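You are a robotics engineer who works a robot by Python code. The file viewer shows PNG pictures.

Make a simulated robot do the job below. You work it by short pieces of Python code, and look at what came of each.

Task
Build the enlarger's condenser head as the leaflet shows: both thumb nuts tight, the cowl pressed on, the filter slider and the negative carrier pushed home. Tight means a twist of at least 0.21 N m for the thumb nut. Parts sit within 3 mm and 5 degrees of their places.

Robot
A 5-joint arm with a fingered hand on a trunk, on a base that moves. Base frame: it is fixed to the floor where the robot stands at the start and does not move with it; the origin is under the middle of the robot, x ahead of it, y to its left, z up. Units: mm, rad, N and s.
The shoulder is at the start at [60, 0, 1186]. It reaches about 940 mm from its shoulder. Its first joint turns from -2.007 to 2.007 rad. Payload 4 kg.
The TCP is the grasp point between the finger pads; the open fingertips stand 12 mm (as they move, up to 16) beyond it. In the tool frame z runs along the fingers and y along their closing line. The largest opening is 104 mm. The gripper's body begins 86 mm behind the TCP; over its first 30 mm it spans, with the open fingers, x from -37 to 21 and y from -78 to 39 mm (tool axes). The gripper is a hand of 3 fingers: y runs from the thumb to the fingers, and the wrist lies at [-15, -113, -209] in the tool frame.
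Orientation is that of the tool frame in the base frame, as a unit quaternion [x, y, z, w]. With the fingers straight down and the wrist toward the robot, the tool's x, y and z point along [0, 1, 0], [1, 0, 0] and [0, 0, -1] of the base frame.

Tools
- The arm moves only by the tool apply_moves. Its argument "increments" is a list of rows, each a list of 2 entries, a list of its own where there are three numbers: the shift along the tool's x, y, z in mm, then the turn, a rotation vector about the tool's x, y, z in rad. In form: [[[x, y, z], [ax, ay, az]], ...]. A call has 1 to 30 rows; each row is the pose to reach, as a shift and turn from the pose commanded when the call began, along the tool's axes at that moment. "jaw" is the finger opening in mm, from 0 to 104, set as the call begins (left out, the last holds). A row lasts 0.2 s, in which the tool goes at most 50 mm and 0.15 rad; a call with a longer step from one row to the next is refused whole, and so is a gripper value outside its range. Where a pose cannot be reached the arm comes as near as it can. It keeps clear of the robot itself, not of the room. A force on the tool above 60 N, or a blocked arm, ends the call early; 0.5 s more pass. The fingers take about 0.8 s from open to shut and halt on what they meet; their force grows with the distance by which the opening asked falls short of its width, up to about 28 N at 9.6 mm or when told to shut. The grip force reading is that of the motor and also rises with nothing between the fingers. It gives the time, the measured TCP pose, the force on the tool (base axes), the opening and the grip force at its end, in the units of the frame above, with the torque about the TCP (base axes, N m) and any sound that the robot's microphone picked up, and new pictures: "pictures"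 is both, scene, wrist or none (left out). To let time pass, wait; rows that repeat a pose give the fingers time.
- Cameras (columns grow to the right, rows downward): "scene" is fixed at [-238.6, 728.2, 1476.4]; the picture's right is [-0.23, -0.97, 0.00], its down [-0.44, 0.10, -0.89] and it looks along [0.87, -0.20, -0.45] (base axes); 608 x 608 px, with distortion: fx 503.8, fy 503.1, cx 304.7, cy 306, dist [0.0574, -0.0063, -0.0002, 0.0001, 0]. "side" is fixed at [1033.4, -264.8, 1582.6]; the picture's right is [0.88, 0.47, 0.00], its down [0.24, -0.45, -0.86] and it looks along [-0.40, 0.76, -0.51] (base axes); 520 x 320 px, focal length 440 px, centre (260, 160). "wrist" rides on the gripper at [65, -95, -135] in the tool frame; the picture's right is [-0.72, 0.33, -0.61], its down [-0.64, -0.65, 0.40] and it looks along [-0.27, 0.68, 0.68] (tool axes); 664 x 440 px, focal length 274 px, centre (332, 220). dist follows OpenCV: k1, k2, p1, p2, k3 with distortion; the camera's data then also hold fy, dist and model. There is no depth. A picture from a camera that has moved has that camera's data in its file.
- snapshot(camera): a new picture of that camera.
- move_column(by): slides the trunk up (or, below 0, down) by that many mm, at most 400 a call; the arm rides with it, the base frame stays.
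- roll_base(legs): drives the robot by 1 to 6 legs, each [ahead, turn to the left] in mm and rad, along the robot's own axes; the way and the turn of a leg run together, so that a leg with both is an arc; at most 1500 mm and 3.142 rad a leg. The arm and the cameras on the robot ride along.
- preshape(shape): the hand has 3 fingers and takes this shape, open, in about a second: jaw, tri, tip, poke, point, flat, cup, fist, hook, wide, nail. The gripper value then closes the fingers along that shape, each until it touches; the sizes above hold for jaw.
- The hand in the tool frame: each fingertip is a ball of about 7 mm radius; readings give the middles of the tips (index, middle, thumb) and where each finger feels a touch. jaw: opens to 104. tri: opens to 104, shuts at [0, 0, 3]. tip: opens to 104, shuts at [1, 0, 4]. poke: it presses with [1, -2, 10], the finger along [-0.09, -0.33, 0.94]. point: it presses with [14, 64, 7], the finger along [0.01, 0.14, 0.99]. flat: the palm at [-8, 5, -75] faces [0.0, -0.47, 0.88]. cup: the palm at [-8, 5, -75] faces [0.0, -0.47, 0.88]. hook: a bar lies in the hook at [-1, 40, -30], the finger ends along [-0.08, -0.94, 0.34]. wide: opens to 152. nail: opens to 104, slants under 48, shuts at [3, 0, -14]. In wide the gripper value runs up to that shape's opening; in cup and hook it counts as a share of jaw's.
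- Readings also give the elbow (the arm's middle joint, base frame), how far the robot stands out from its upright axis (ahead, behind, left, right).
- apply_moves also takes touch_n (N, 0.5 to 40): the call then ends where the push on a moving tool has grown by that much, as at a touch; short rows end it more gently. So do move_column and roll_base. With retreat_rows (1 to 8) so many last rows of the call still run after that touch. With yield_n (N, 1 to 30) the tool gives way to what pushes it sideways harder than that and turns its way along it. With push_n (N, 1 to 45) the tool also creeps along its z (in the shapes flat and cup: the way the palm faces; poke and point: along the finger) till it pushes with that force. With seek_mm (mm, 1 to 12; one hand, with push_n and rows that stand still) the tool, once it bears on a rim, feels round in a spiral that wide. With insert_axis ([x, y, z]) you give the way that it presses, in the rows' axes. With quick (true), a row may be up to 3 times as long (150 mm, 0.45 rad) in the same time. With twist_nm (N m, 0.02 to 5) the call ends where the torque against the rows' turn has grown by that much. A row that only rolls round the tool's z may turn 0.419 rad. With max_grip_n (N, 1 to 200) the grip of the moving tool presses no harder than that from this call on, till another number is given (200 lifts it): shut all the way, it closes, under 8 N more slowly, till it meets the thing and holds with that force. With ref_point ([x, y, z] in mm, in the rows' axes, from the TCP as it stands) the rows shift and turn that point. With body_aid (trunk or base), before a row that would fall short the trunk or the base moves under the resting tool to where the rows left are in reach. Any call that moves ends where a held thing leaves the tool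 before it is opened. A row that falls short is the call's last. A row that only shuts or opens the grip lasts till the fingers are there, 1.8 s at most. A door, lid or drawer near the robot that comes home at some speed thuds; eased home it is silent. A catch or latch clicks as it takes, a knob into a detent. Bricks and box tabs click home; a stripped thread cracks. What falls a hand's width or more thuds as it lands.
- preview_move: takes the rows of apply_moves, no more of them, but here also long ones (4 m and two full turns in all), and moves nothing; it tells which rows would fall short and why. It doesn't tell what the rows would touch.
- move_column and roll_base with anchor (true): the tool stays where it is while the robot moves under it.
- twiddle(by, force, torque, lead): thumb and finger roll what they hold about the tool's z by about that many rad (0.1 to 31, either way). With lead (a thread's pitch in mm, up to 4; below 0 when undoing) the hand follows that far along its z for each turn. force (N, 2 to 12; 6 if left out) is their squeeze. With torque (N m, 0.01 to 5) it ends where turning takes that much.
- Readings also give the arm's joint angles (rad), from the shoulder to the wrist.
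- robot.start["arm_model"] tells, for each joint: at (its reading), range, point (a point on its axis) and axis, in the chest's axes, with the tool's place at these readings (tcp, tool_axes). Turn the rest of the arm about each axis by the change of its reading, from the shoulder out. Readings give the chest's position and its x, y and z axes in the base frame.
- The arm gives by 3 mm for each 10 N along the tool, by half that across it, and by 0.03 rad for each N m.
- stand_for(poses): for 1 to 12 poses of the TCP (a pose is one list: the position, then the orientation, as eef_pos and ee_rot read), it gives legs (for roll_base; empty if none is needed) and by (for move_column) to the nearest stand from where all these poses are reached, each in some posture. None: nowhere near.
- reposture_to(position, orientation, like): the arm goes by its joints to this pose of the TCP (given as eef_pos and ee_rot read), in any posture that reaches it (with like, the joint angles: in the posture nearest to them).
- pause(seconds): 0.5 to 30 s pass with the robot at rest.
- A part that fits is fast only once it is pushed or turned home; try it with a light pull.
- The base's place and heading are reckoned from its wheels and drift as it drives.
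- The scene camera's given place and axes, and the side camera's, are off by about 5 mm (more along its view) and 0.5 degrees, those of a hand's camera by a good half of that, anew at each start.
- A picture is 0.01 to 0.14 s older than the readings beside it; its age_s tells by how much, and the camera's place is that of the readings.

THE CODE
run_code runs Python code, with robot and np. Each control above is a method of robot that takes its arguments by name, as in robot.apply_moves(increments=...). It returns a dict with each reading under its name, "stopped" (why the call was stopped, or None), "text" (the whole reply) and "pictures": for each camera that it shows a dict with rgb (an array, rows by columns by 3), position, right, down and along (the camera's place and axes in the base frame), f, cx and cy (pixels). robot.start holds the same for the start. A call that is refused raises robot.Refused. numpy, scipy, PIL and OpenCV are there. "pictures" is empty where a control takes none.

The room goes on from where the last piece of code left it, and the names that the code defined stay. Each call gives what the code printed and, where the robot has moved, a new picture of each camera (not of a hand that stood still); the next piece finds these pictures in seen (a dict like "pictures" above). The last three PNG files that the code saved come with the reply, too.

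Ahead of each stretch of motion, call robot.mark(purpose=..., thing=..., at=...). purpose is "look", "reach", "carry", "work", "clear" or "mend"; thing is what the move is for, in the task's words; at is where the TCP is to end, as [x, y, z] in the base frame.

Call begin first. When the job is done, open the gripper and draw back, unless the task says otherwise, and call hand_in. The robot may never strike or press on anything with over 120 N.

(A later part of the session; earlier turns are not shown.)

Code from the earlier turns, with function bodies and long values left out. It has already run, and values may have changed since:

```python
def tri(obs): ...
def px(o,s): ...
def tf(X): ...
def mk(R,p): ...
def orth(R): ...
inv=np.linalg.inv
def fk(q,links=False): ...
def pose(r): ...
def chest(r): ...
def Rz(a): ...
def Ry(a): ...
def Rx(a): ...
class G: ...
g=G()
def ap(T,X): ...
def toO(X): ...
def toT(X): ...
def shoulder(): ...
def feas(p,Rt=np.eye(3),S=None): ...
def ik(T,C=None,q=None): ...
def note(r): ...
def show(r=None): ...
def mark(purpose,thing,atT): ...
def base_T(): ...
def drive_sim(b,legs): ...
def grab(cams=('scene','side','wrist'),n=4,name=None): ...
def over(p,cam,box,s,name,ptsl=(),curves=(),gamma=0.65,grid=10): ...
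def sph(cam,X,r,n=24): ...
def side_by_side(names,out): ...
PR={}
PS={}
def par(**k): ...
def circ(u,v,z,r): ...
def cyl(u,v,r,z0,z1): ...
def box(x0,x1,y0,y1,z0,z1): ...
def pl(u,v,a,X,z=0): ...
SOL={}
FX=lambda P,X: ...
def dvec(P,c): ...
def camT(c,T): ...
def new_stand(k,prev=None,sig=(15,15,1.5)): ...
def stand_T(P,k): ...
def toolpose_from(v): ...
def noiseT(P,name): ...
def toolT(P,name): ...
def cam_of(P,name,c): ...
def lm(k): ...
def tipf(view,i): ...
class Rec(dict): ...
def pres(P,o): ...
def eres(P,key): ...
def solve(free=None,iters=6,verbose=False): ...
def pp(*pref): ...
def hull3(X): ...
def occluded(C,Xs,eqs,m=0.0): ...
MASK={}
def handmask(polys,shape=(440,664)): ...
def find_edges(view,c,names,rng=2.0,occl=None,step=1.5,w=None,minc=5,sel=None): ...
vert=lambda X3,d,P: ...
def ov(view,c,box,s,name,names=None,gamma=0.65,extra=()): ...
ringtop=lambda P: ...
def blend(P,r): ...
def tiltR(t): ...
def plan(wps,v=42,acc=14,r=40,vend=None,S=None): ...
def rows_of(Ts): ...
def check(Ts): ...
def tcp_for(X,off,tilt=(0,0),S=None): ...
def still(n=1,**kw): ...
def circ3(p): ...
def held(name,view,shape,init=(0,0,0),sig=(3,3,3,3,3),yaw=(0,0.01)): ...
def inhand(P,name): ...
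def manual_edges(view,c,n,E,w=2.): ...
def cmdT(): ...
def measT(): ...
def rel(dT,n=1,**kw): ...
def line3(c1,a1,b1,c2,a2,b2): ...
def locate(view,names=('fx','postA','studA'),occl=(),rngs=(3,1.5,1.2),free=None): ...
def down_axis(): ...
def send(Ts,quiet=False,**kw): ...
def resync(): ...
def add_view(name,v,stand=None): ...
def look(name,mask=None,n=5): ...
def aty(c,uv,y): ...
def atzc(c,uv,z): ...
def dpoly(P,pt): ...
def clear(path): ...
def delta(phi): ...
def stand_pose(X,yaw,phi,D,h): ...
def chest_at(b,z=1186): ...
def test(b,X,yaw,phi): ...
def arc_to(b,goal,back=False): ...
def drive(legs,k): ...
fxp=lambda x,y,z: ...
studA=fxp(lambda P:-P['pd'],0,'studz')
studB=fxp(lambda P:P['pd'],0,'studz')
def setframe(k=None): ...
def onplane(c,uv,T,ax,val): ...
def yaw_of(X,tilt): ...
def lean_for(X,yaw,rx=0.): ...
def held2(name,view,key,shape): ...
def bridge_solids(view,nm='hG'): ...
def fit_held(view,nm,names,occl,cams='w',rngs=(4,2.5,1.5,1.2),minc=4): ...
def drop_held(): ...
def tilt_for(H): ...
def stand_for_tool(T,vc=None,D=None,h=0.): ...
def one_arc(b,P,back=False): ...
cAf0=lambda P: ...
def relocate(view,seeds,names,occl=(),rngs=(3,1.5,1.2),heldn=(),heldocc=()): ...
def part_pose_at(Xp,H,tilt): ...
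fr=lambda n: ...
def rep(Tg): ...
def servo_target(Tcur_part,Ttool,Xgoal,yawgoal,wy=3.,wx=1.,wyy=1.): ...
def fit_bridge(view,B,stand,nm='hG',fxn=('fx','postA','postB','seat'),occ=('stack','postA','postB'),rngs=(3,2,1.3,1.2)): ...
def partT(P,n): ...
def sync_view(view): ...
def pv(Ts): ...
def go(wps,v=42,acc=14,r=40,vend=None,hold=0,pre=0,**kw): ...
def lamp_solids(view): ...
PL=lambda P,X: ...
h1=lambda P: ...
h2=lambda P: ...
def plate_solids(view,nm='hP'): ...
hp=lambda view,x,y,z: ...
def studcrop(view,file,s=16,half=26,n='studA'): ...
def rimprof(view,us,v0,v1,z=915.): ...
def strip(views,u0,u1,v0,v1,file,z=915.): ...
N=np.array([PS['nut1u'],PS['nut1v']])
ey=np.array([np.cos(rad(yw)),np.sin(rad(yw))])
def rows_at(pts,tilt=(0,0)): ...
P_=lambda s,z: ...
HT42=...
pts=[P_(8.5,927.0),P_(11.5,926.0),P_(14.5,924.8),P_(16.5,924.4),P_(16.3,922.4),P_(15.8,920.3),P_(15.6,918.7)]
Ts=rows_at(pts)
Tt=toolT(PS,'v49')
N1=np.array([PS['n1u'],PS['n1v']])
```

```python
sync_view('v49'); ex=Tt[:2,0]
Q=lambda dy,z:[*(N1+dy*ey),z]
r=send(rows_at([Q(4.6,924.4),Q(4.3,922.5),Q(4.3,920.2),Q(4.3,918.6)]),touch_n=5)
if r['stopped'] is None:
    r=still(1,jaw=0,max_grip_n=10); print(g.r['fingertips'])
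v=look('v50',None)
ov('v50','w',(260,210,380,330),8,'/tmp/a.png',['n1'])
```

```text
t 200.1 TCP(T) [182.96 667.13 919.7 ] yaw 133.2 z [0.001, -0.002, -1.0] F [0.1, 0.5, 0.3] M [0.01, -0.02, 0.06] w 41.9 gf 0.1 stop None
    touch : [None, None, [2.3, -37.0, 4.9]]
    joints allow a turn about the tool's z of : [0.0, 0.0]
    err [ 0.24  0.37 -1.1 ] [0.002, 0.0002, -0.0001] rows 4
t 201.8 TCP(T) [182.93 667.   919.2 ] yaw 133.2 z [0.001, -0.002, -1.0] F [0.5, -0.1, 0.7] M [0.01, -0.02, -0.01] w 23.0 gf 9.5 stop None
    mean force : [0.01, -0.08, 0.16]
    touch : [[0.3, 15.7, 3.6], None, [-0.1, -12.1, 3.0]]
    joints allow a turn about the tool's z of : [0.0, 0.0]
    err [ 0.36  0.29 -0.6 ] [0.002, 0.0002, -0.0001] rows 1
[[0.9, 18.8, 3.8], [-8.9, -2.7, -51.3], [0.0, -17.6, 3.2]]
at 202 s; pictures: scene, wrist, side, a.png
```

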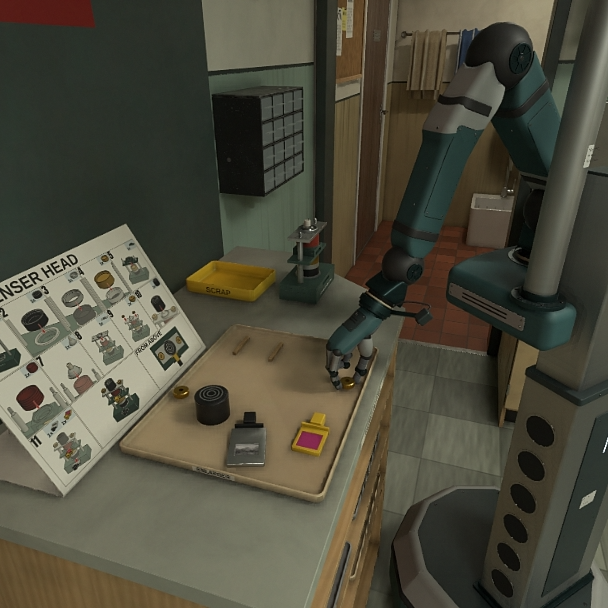

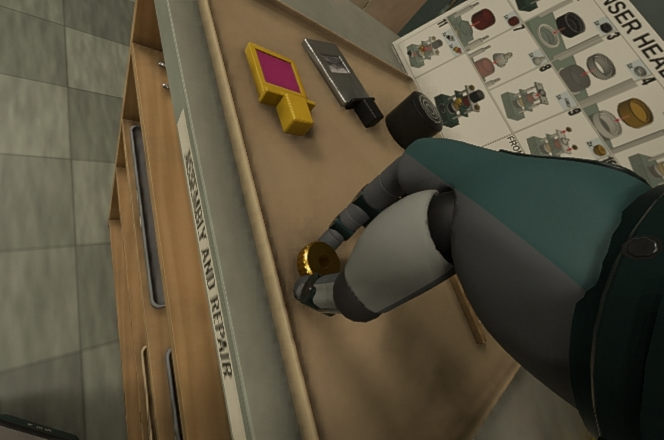

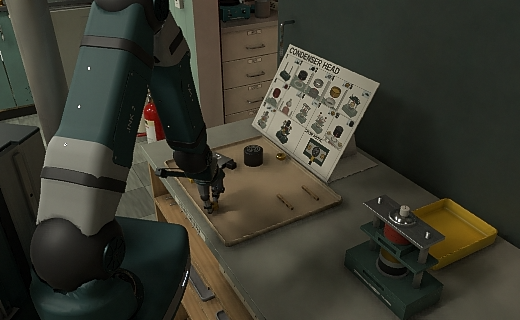

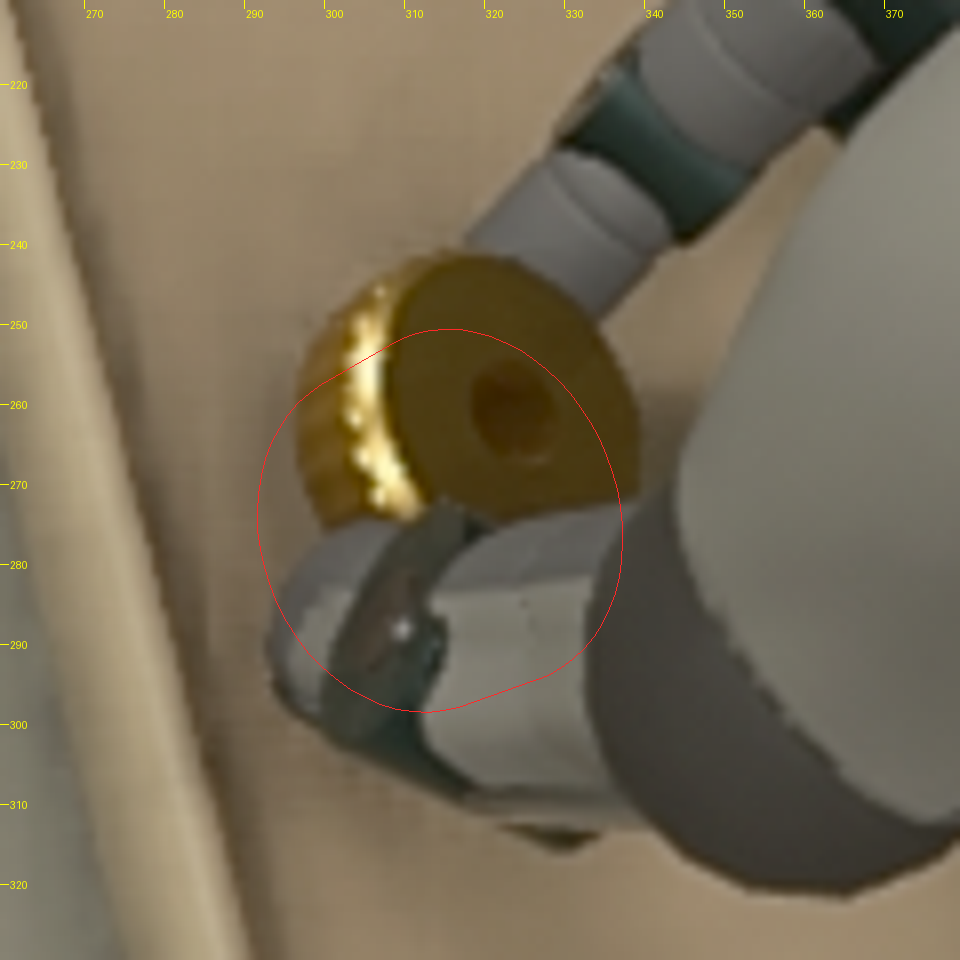

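```python
SA=studA(PS); SB=studB(PS); print(SA,SB)
par(hNx=(0.,3),hNy=(1.8,3),hNz=(14.2,1.0),hNrx=(0,2),hNry=(0,2),hNrz=(0,0.01))
def nut_solids(view,nm='hN'):
    return [held2(nm,view,'nutb',lambda P:cyl(0,0,P['nut1r'],P['nut1b']-905,P['nut1t']-905)),held2(nm,view,'brhn',lambda P:circ(0,0,14.9,4.25))]
HT22=handmask([[[290,292],[295,276],[310,271],[340,268],[346,245],[372,205],[372,166],[405,135],[500,140],[664,180],[664,440],[590,440],[490,345],[455,285],[385,318],[360,328],[320,322],[294,304]]])
MASK['v50','w']=HT22; B=nut_solids('v50'); T=fit_held('v50','hN',B,B[:1],rngs=(3,2,1.3),minc=3)
ov('v50','w',(260,210,380,330),8,'/tmp/b.png',B)
H=inhand(PS,'hN'); pa=tcp_for([SA[0],SA[1],1089.],H[:3,3],(0,0)); print(pa)
mark('carry','thumb nut',pa-[0,0,14])
p=cmdT(); go([[p[0],p[1],975],[330,745,1105],[pa[0],pa[1],1135],[pa[0],pa[1],pa[2]]],r=30,vend=5)
v=look('v51',HT22); B=nut_solids('v51')
ov('v51','w',(200,160,420,380),4.6,'/tmp/a.png',B+['Pwing','studA','studB','Pcollar','fx'])
```

```text
[ 527.01  879.56 1078.83] [ 647.67  879.72 1078.83]
hNx=-0.01(0.34)  hNy=2.83(0.64)  hNz=14.86(0.71)  hNrx=0.14(1.02)  hNry=0.51(0.92)  hNrz=-0.00(0.01)
[[-0.683, -0.73, -0.005, 180.054], [0.73, -0.683, 0.014, 669.593], [-0.014, 0.005, 1.0, 903.907], [0.0, 0.0, 0.0, 1.0]]
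[ 526.85  876.73 1103.86]
t 205.5 TCP(T) [ 526.29  878.18 1104.1 ] yaw 87.2 z [0.001, -0.004, -1.0] F [0.0, 0.7, -0.6] M [0.02, 0.0, 0.0] w 22.9 gf 10.2 stop None
    touch : [[0.3, 14.6, 3.2], None, [0.4, -12.1, 3.1]]
    joints allow a turn about the tool's z of : [0.0, 0.0]
    err [ 0.64  1.43 -0.24] [0.0038, -0.0011, -0.0047] rows 16
at 206 s; pictures: scene, wrist, side, b.png, a.png
```

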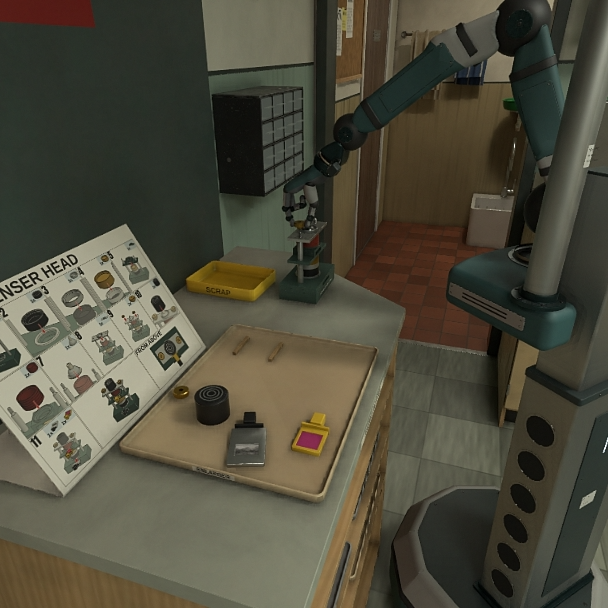

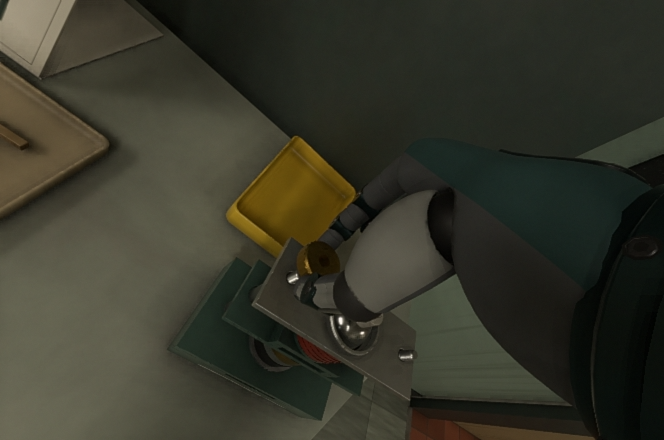

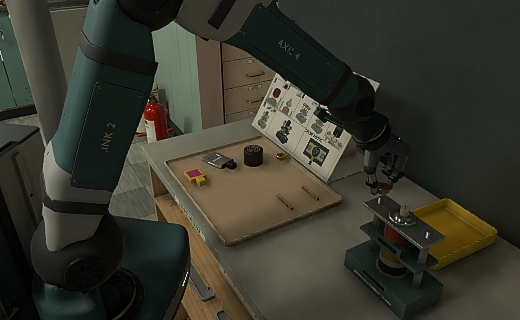

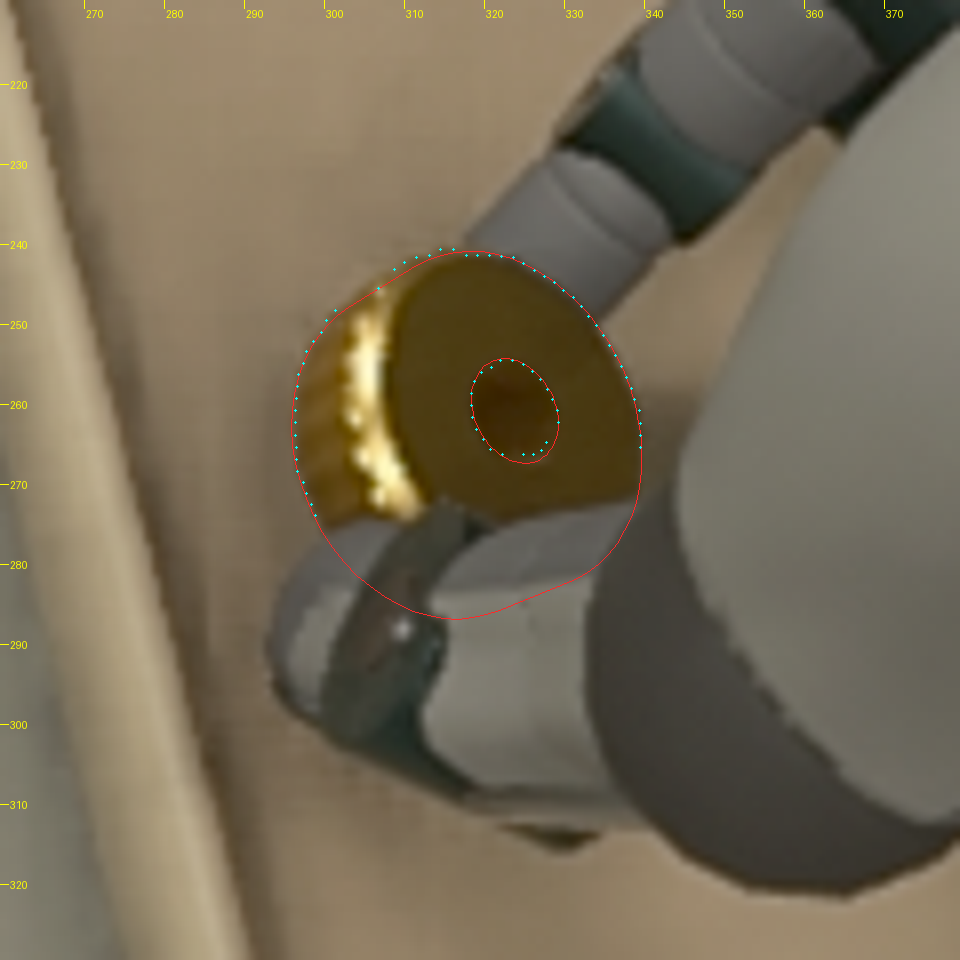

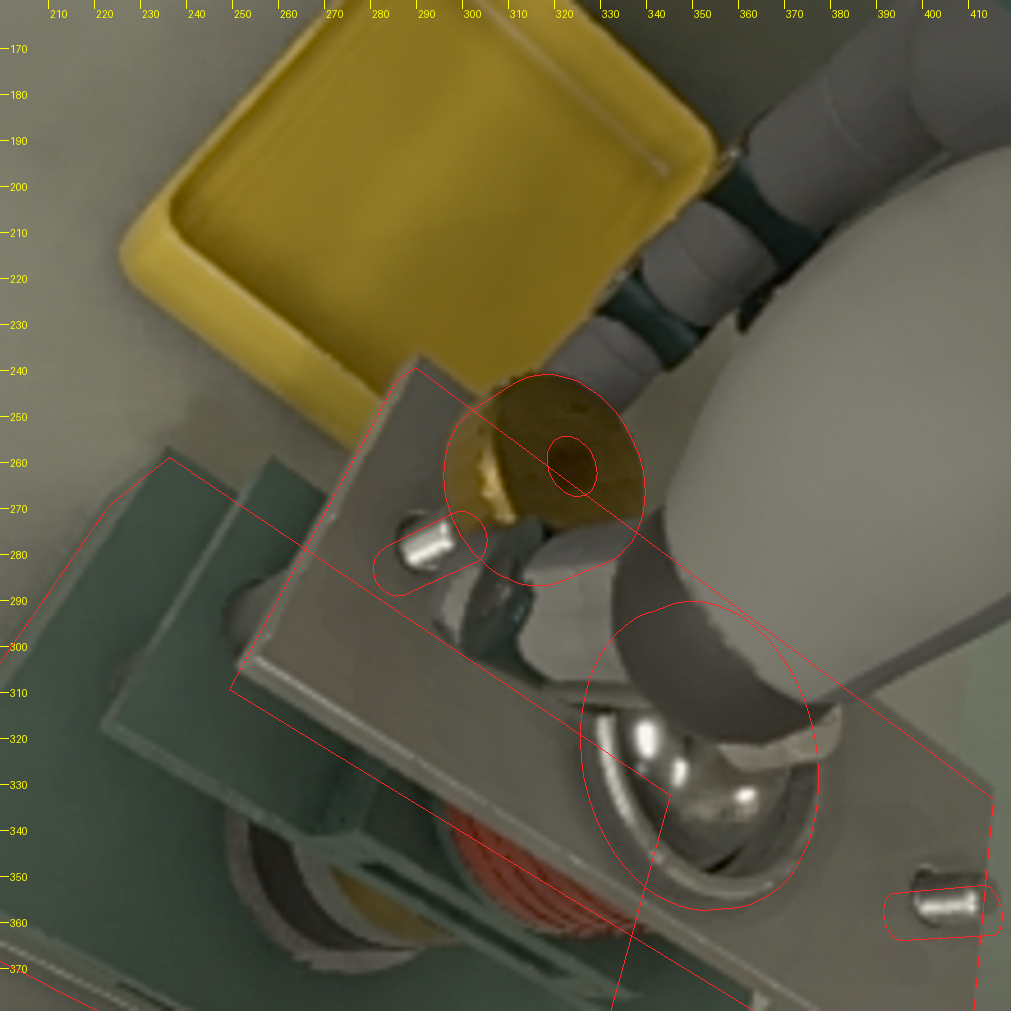

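```python
pw_=px((200,160),4.6)
Pp=lambda x,y,z:(lambda P:ap(partT(P,'P'),[x,y,z]))
seeds=[(Pp(-29,-75,6.3),pw_(420,353)),(Pp(29,-75,6.3),pw_(250,652)),(Pp(-29,75,6.3),pw_(993,787))]
drop_held()
relocate('v51',seeds,['Pwing','fx','Gwing'],occl=['Gblock','R','stack','postA','postB']+B[:1],rngs=(2.5,1.5,1.2))
PR['hNy'][:]=[1.5,1.0]; PR['hNz'][:]=[14.1,0.6]
T=fit_held('v51','hN',B,B[:1],rngs=(2,1.3),minc=3)
print('nut-stud',T[:3,3]-SA)
ov('v51','w',(160,200,430,430),4.2,'/tmp/a.png',B+['Pwing','studA','studB','fx','Gwing'])
ov('v51','d',(355,160,415,220),14,'/tmp/b.png',B[:1]+['studA'])
ov('v51','s',(275,195,335,255),14,'/tmp/c.png',B[:1]+['studA'])
```

```text
seed res [-0.2 -0.7  0.3  0.6 -0.2 -0.1  1.3]
{'Pwing': 223, 'fx': 212, 'Gwing': 156}
o7u=12.47(0.13)  o7v=-17.29(0.12)  o7a=-2.24(0.02)
base [473.26 292.48] 48.44 clear 319
hNx=0.62(0.27)  hNy=2.27(0.44)  hNz=14.03(0.47)  hNrx=0.85(0.96)  hNry=0.99(0.81)  hNrz=0.00(0.01)
[[0.049, -0.999, 0.01, 526.907], [0.999, 0.049, 0.022, 880.559], [-0.022, 0.009, 1.0, 1088.578], [0.0, 0.0, 0.0, 1.0]]
nut-stud [-0.11  1.    9.75]
at 206 s; pictures: a.png, b.png, c.png
```

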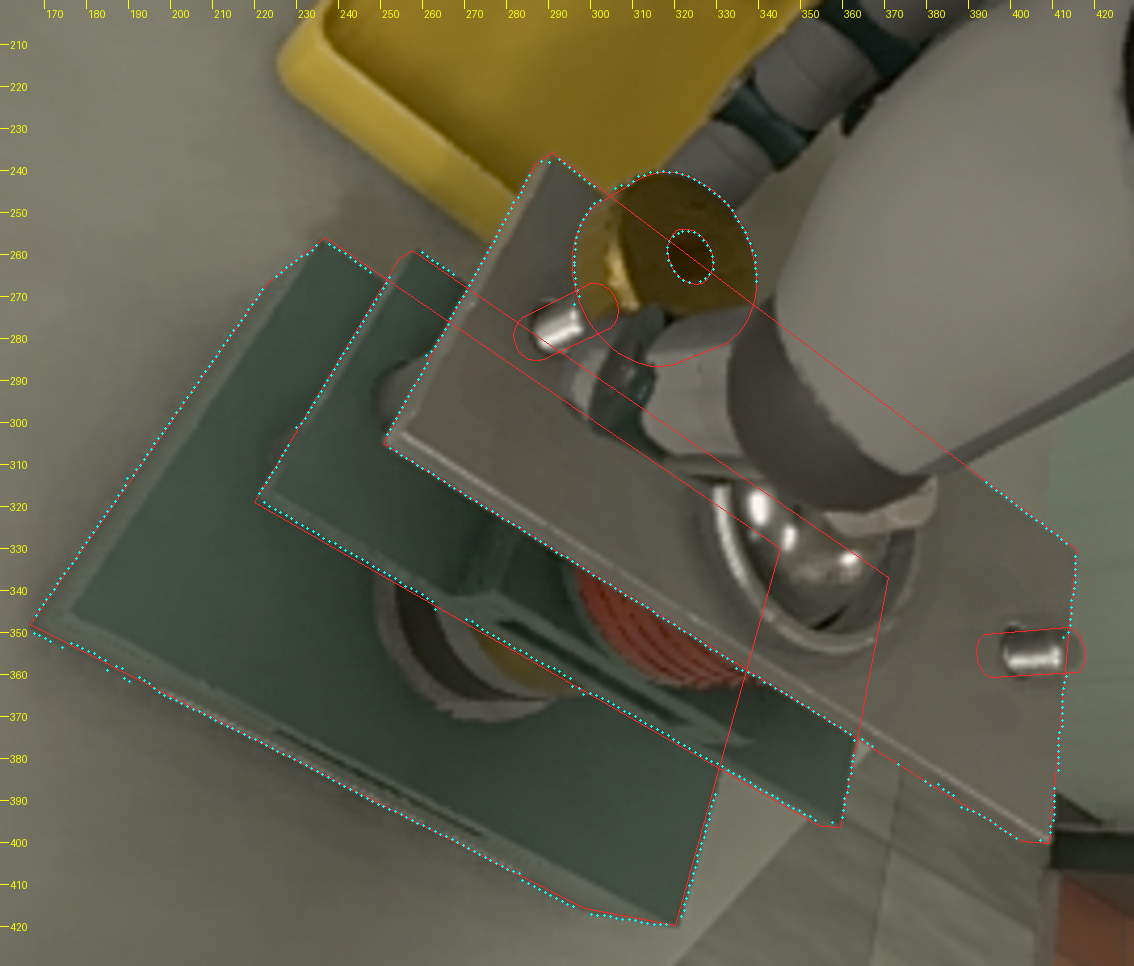

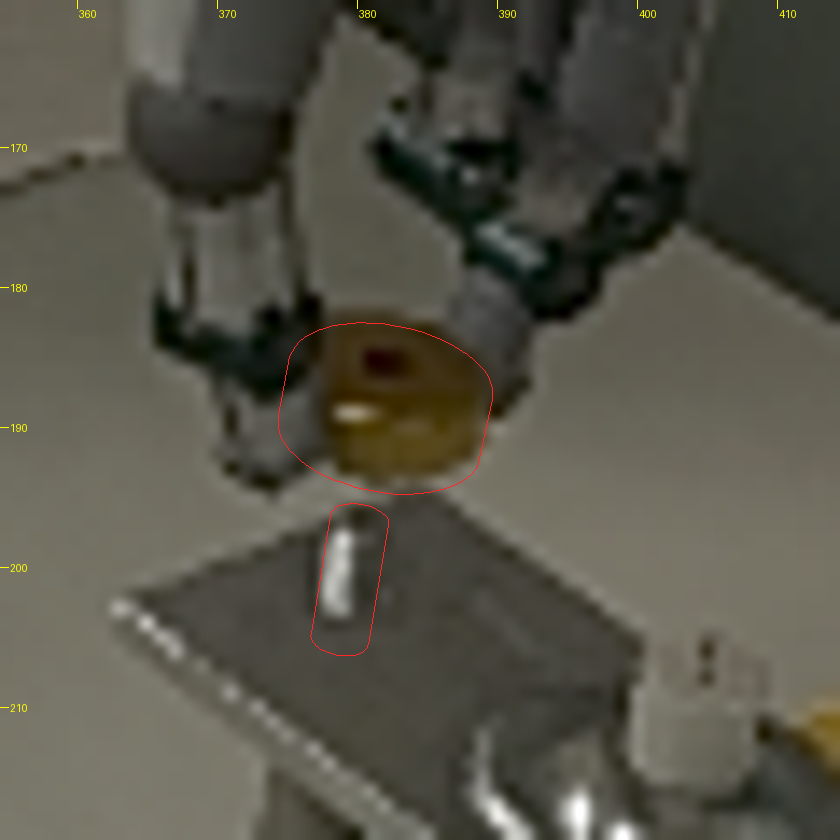

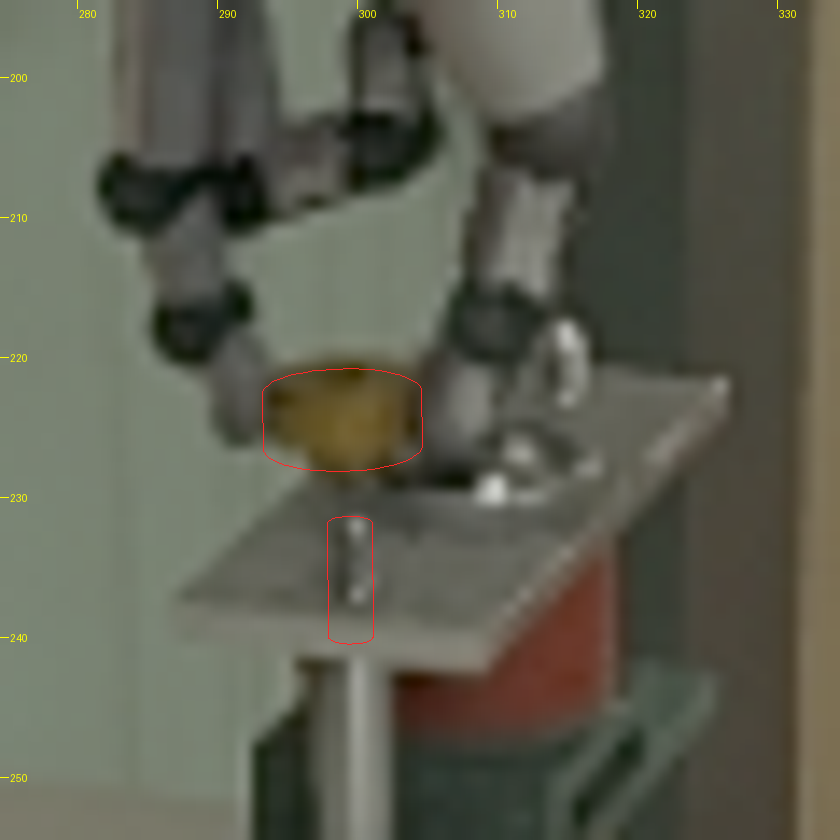

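```python
sync_view('v51'); c=np.array([0.1,-0.7,0])
r=rel([c*0.7+[0,0,-3],c+[0,0,-6.5],c+[0,0,-9],c+[0,0,-11],c+[0,0,-13],c+[0,0,-15],c+[0,0,-17],c+[0,0,-19],c+[0,0,-21]],touch_n=2.5)
def look_nut(name,stud,mask=None):
    drop_held(); v=look(name,HT22 if mask is None else mask); B=nut_solids(name)
    locate(name,names=('Pwing','fx','Gwing'),occl=['Gblock','R','stack','postA','postB']+B[:1],rngs=(3,1.5,1.2))
    T=fit_held(name,'hN',B,B[:1],rngs=(2.5,1.3),minc=3); print('TCP',toolT(PS,name)[:3,3],'nut-stud',T[:3,3]-stud,'nut bottom',T[2,3])
    ov(name,'w',(260,210,380,330),8,'/tmp/a.png',B+['Pwing'])
    return T
T=look_nut('v52',SA)
ov('v52','d',(355,165,415,225),14,'/tmp/b.png',[]); ov('v52','s',(275,200,335,260),14,'/tmp/c.png',[])
```

```text
t 208.2 TCP(T) [ 526.59  878.42 1085.2 ] yaw 87.1 z [0.001, -0.004, -1.0] F [1.3, -0.4, 1.0] M [0.0, -0.01, -0.04] w 22.4 gf 10.4 stop stopped in row 9: the force on the tool changed by as much as was asked; the commanded pose now lies on the row's line, as far along as the tool got
    touch : [[-0.1, 15.2, 4.0], None, [0.2, -12.7, 2.7]]
    joints allow a turn about the tool's z of : [0.0, 0.0]
    stopped in row 9 : the force on the tool changed by as much as was asked; the commanded pose now lies on the row's line, as far along as the tool got
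    err [ 0.89  0.74 -3.57] [0.0038, -0.0011, -0.0031] rows 9
v52 {'Pwing': 256, 'fx': 199, 'Gwing': 165} [np.float64(-0.96), np.float64(-0.72), np.float64(0.21), np.float64(-0.21), np.float64(-0.38), np.float64(-0.12)]
hNx=0.54(0.26)  hNy=2.28(0.43)  hNz=13.99(0.46)  hNrx=1.03(0.97)  hNry=-0.61(0.85)  hNrz=0.00(0.01)
[[0.051, -0.999, 0.007, 524.943], [0.999, 0.051, -0.01, 879.545], [0.01, 0.008, 1.0, 1070.965], [0.0, 0.0, 0.0, 1.0]]
TCP [ 525.22  877.25 1084.96] nut-stud [-2.07 -0.01 -7.86] nut bottom 1070.9653285003171
at 208 s; pictures: scene, wrist, side, a.png, b.png, c.png
```

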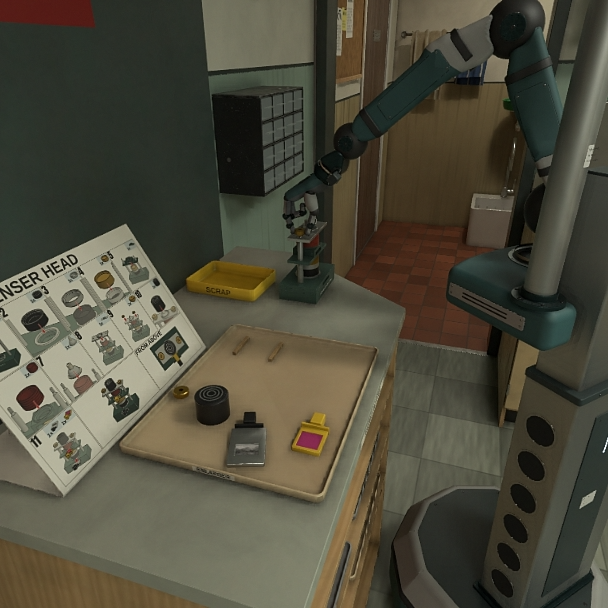

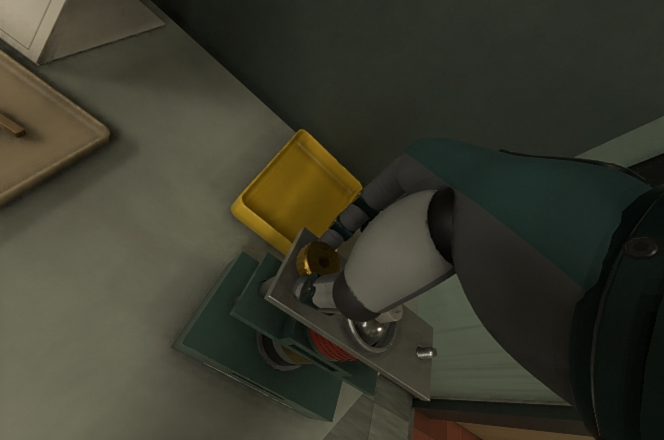

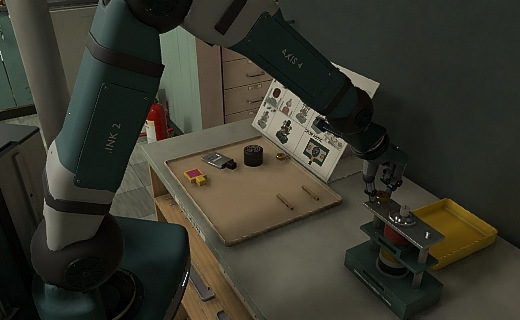

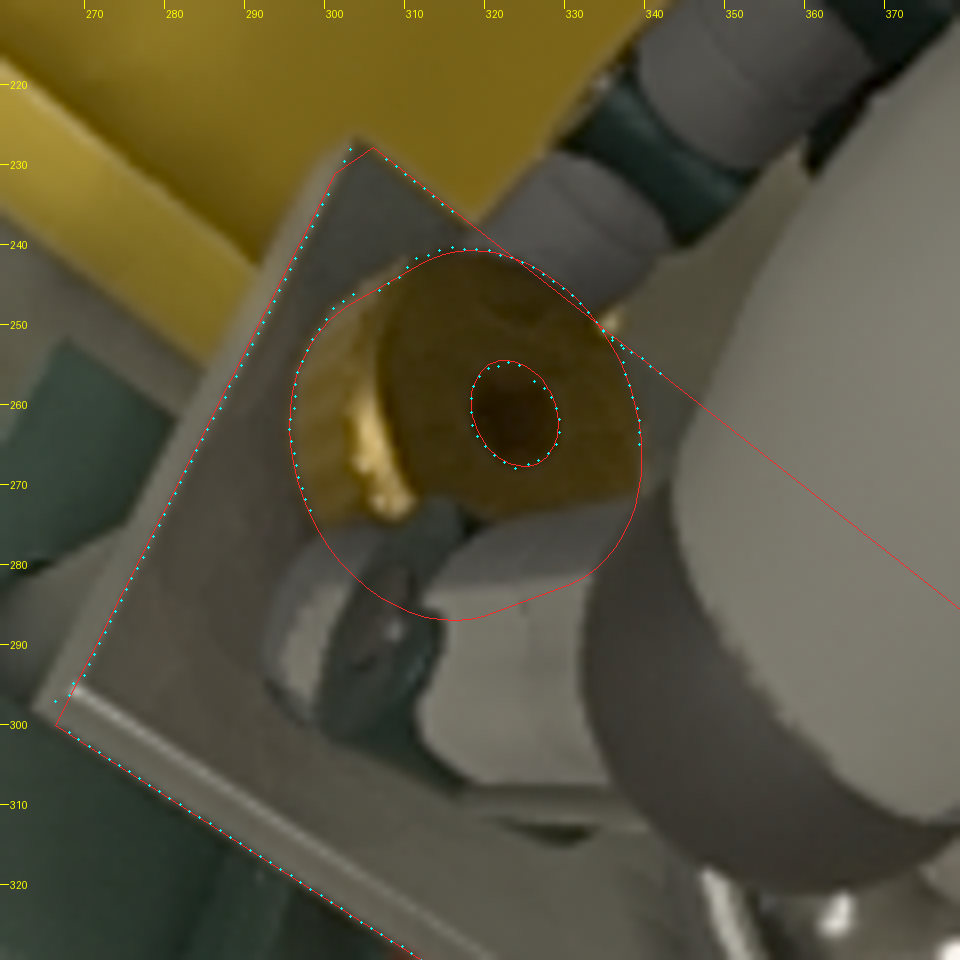

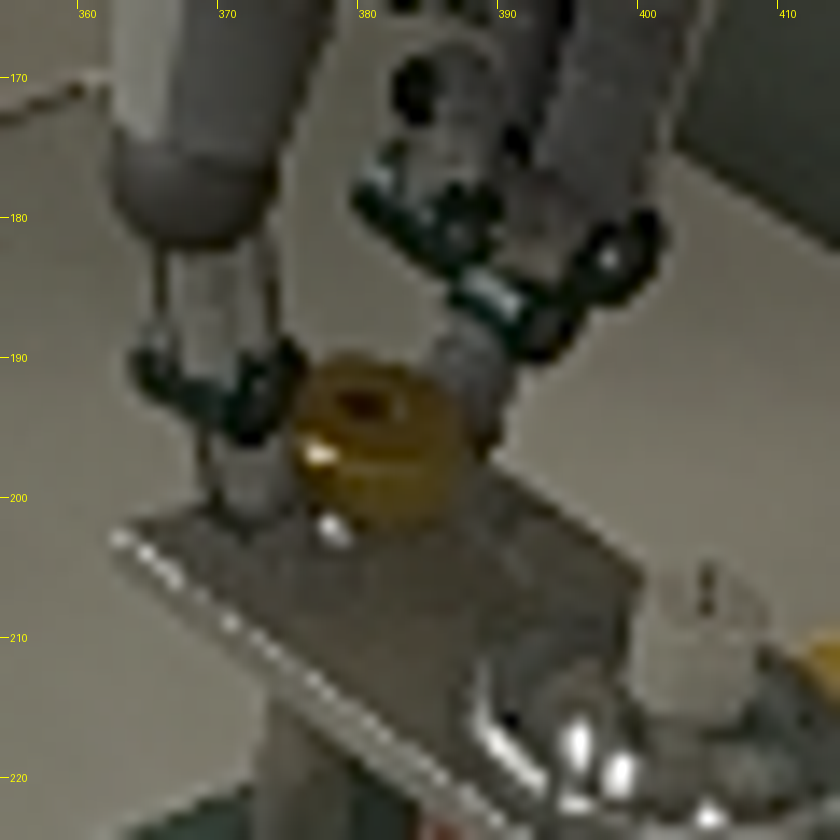

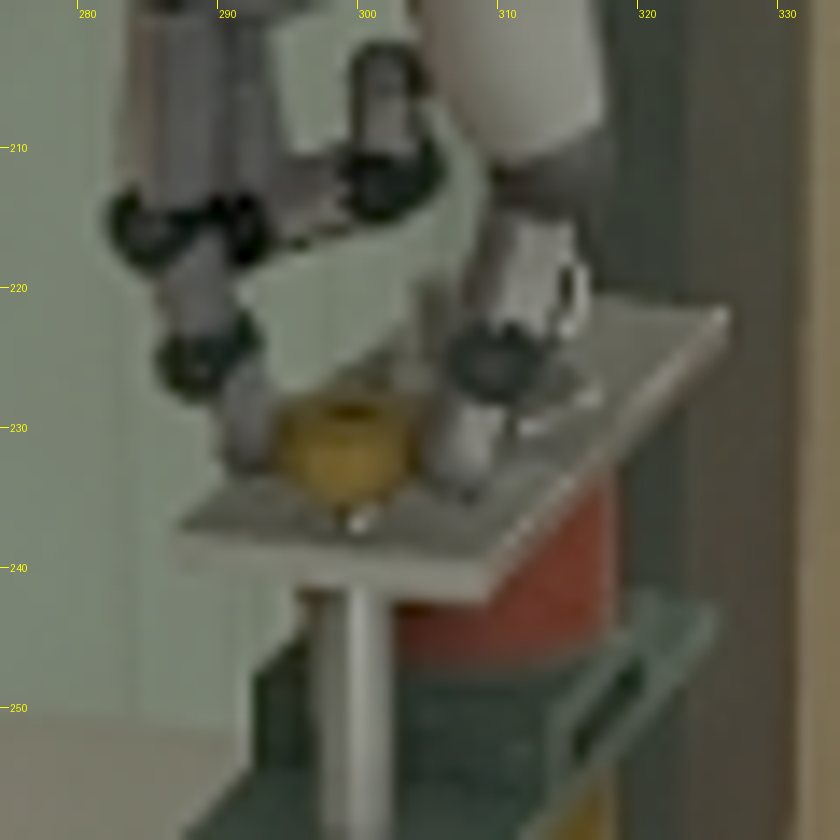

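```python
mark('work','thumb nut',[526.6,877.5,1080])
r=note(robot.twiddle(by=9.,force=8.,torque=0.28,lead=1.25)); print(r['text'])
resync(); show()
v=look('v53',None)
ov('v53','w',(260,210,380,330),8,'/tmp/a.png',[]); ov('v53','d',(355,165,415,225),14,'/tmp/b.png',[]); ov('v53','s',(275,200,335,260),14,'/tmp/c.png',[])
```

```text
time_s: 234.5
eef_pos: [889.8, 500.9, 1082.5]
ee_rot: [0.28, 0.96, -0.003, 0.001]
ft_force: [-0.6, -0.5, 0.2]
torque: [-0.02, 0.01, -0.01]
gripper_width: 26.0
grip_force: 0.1
shape: tip
fingertips: [[9.3, 21.2, 3.9], [-9.2, -3.1, -51.3], [-8.3, -20.5, 2.6]]
joint angles: [-0.674, 0.297, 0.0, 1.995, 0.0, 0.206, -0.002]
elbow: [684.0, 155.5, 1501.3]
trunk travel left (down, up): [-699.0, 291.0]
robot x, y, heading: [555.6, 17.5, 0.324]
stands out: [518.0, 286.0, 393.0, 326.0]
chest position: [554.9, 18.9, 1187.2]
chest axes: [[0.947, 0.3213, 0.0], [-0.3213, 0.947, -0.0002], [0.0, 0.0002, 1.0]]
fingers rolled: 9.058
strokes: 13
t 234.5 TCP(T) [ 525.32  877.01 1082.5 ] yaw 87.2 z [0.003, -0.005, -1.0] F [-0.6, -0.5, 0.2] M [-0.02, 0.01, -0.01] w 26.0 gf 0.1 stop None
    fingers rolled : 9.058
    strokes : 13
at 235 s; pictures: scene, wrist, side, a.png, b.png, c.png
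```

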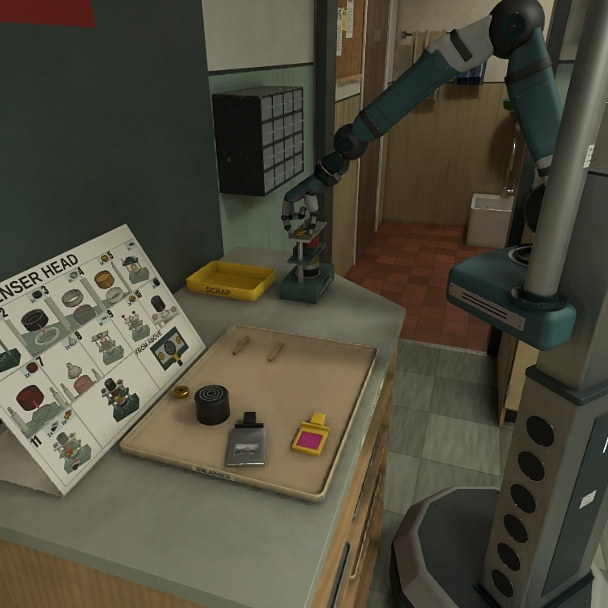

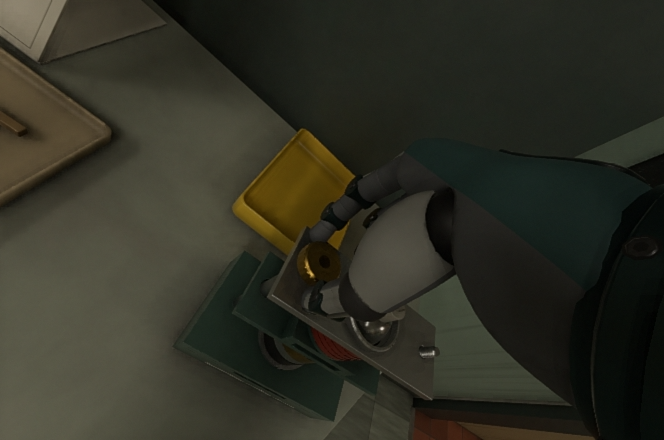

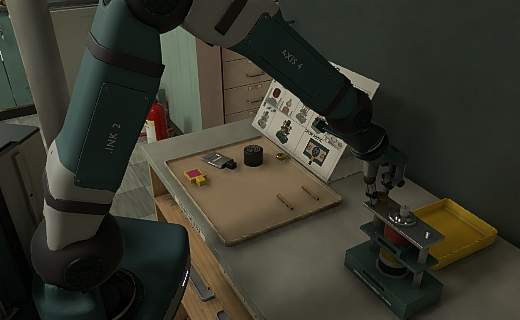

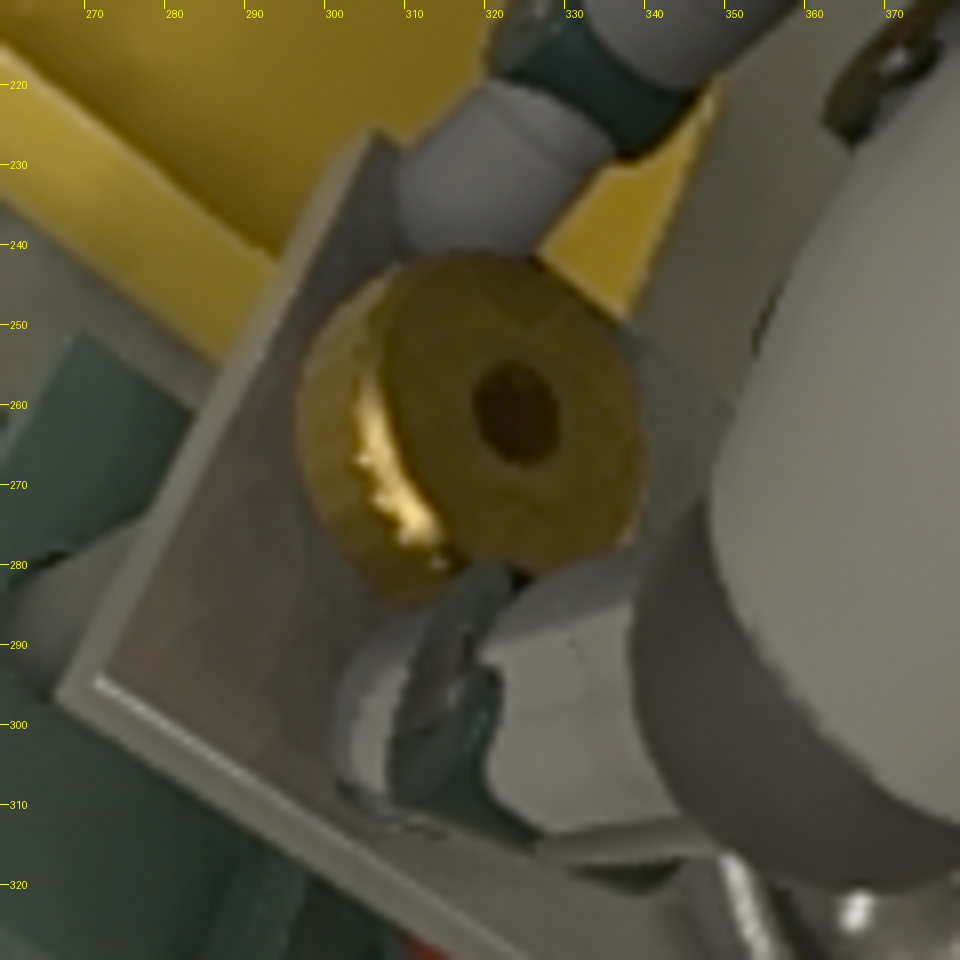

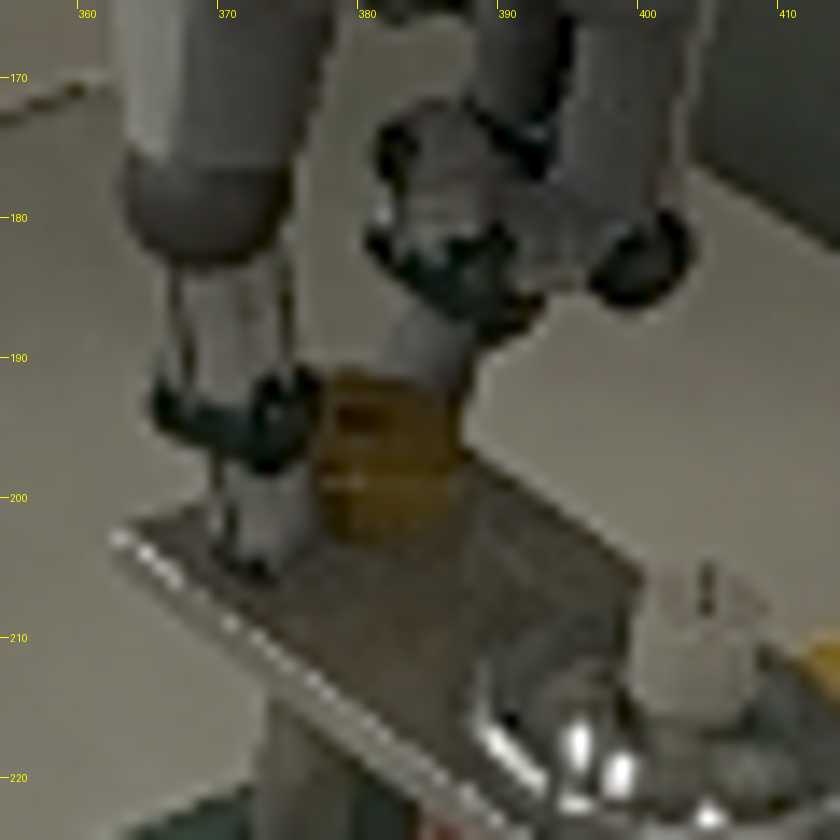

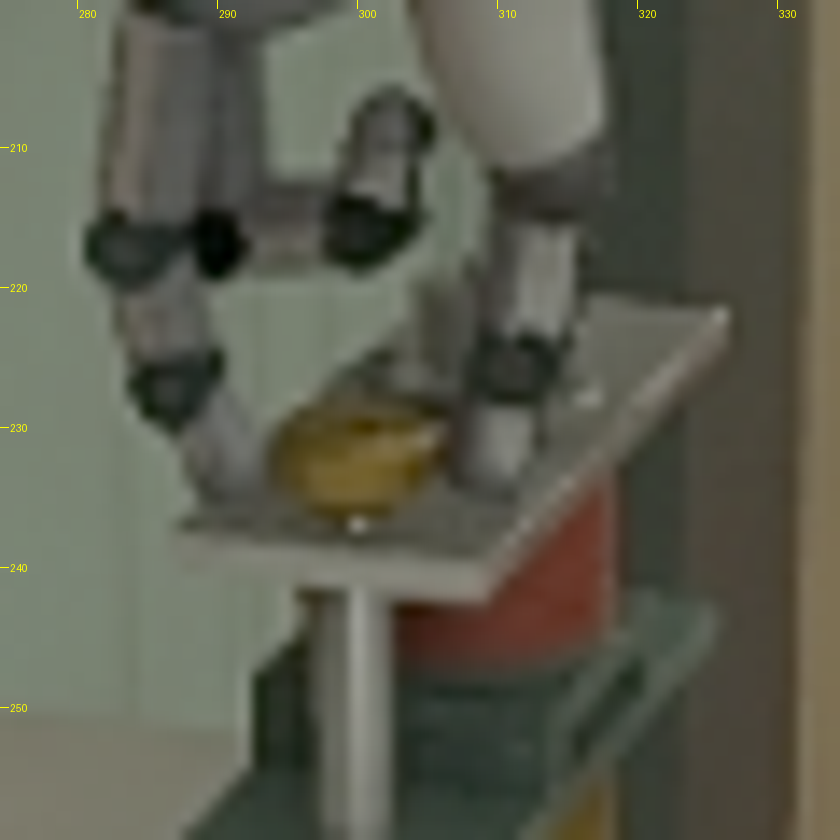

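```python
r=note(robot.twiddle(by=25.,force=8.,torque=0.28,lead=1.25)); print(r['text'])
resync(); show()
v=look('v54',None)
ov('v54','w',(260,210,380,330),8,'/tmp/a.png',[]); ov('v54','d',(355,165,415,225),14,'/tmp/b.png',[]); ov('v54','s',(275,200,335,260),14,'/tmp/c.png',[])
```

```text
time_s: 274.4
eef_pos: [891.9, 502.2, 1078.9]
ee_rot: [0.28, 0.96, 0.0, 0.001]
ft_force: [0.4, 1.0, 5.9]
mean force: [0.09, 1.2, 3.92]
torque: [0.04, 0.0, -0.03]
gripper_width: 23.9
grip_force: 8.6
shape: tip
fingertips: [[0.4, 17.9, 4.1], [-9.2, -3.3, -57.4], [0.5, -18.9, 3.1]]
touch: [[0.5, 15.9, 5.3], -, [0.8, -13.1, 3.4]]
joint angles: [-0.674, 0.307, 0.0, 1.997, 0.0, 0.192, -0.003]
elbow: [684.4, 154.7, 1499.5]
trunk travel left (down, up): [-699.0, 291.0]
robot x, y, heading: [555.6, 17.5, 0.324]
stands out: [519.0, 286.0, 390.0, 326.0]
chest position: [554.7, 18.8, 1187.2]
chest axes: [[0.947, 0.3212, 0.0002], [-0.3212, 0.947, -0.0001], [-0.0002, 0.0, 1.0]]
fingers rolled: 11.606
strokes: 16
stopped: the wrist has no room to roll
t 274.4 TCP(T) [ 526.5   879.18 1078.9 ] yaw 87.2 z [0.002, 0.0, -1.0] F [0.4, 1.0, 5.9] M [0.04, 0.0, -0.03] w 23.9 gf 8.6 stop the wrist has no room to roll
    mean force : [0.09, 1.2, 3.92]
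    touch : [[0.5, 15.9, 5.3], None, [0.8, -13.1, 3.4]]
    fingers rolled : 11.606
    strokes : 16
at 274 s; pictures: scene, wrist, side, a.png, b.png, c.png
```

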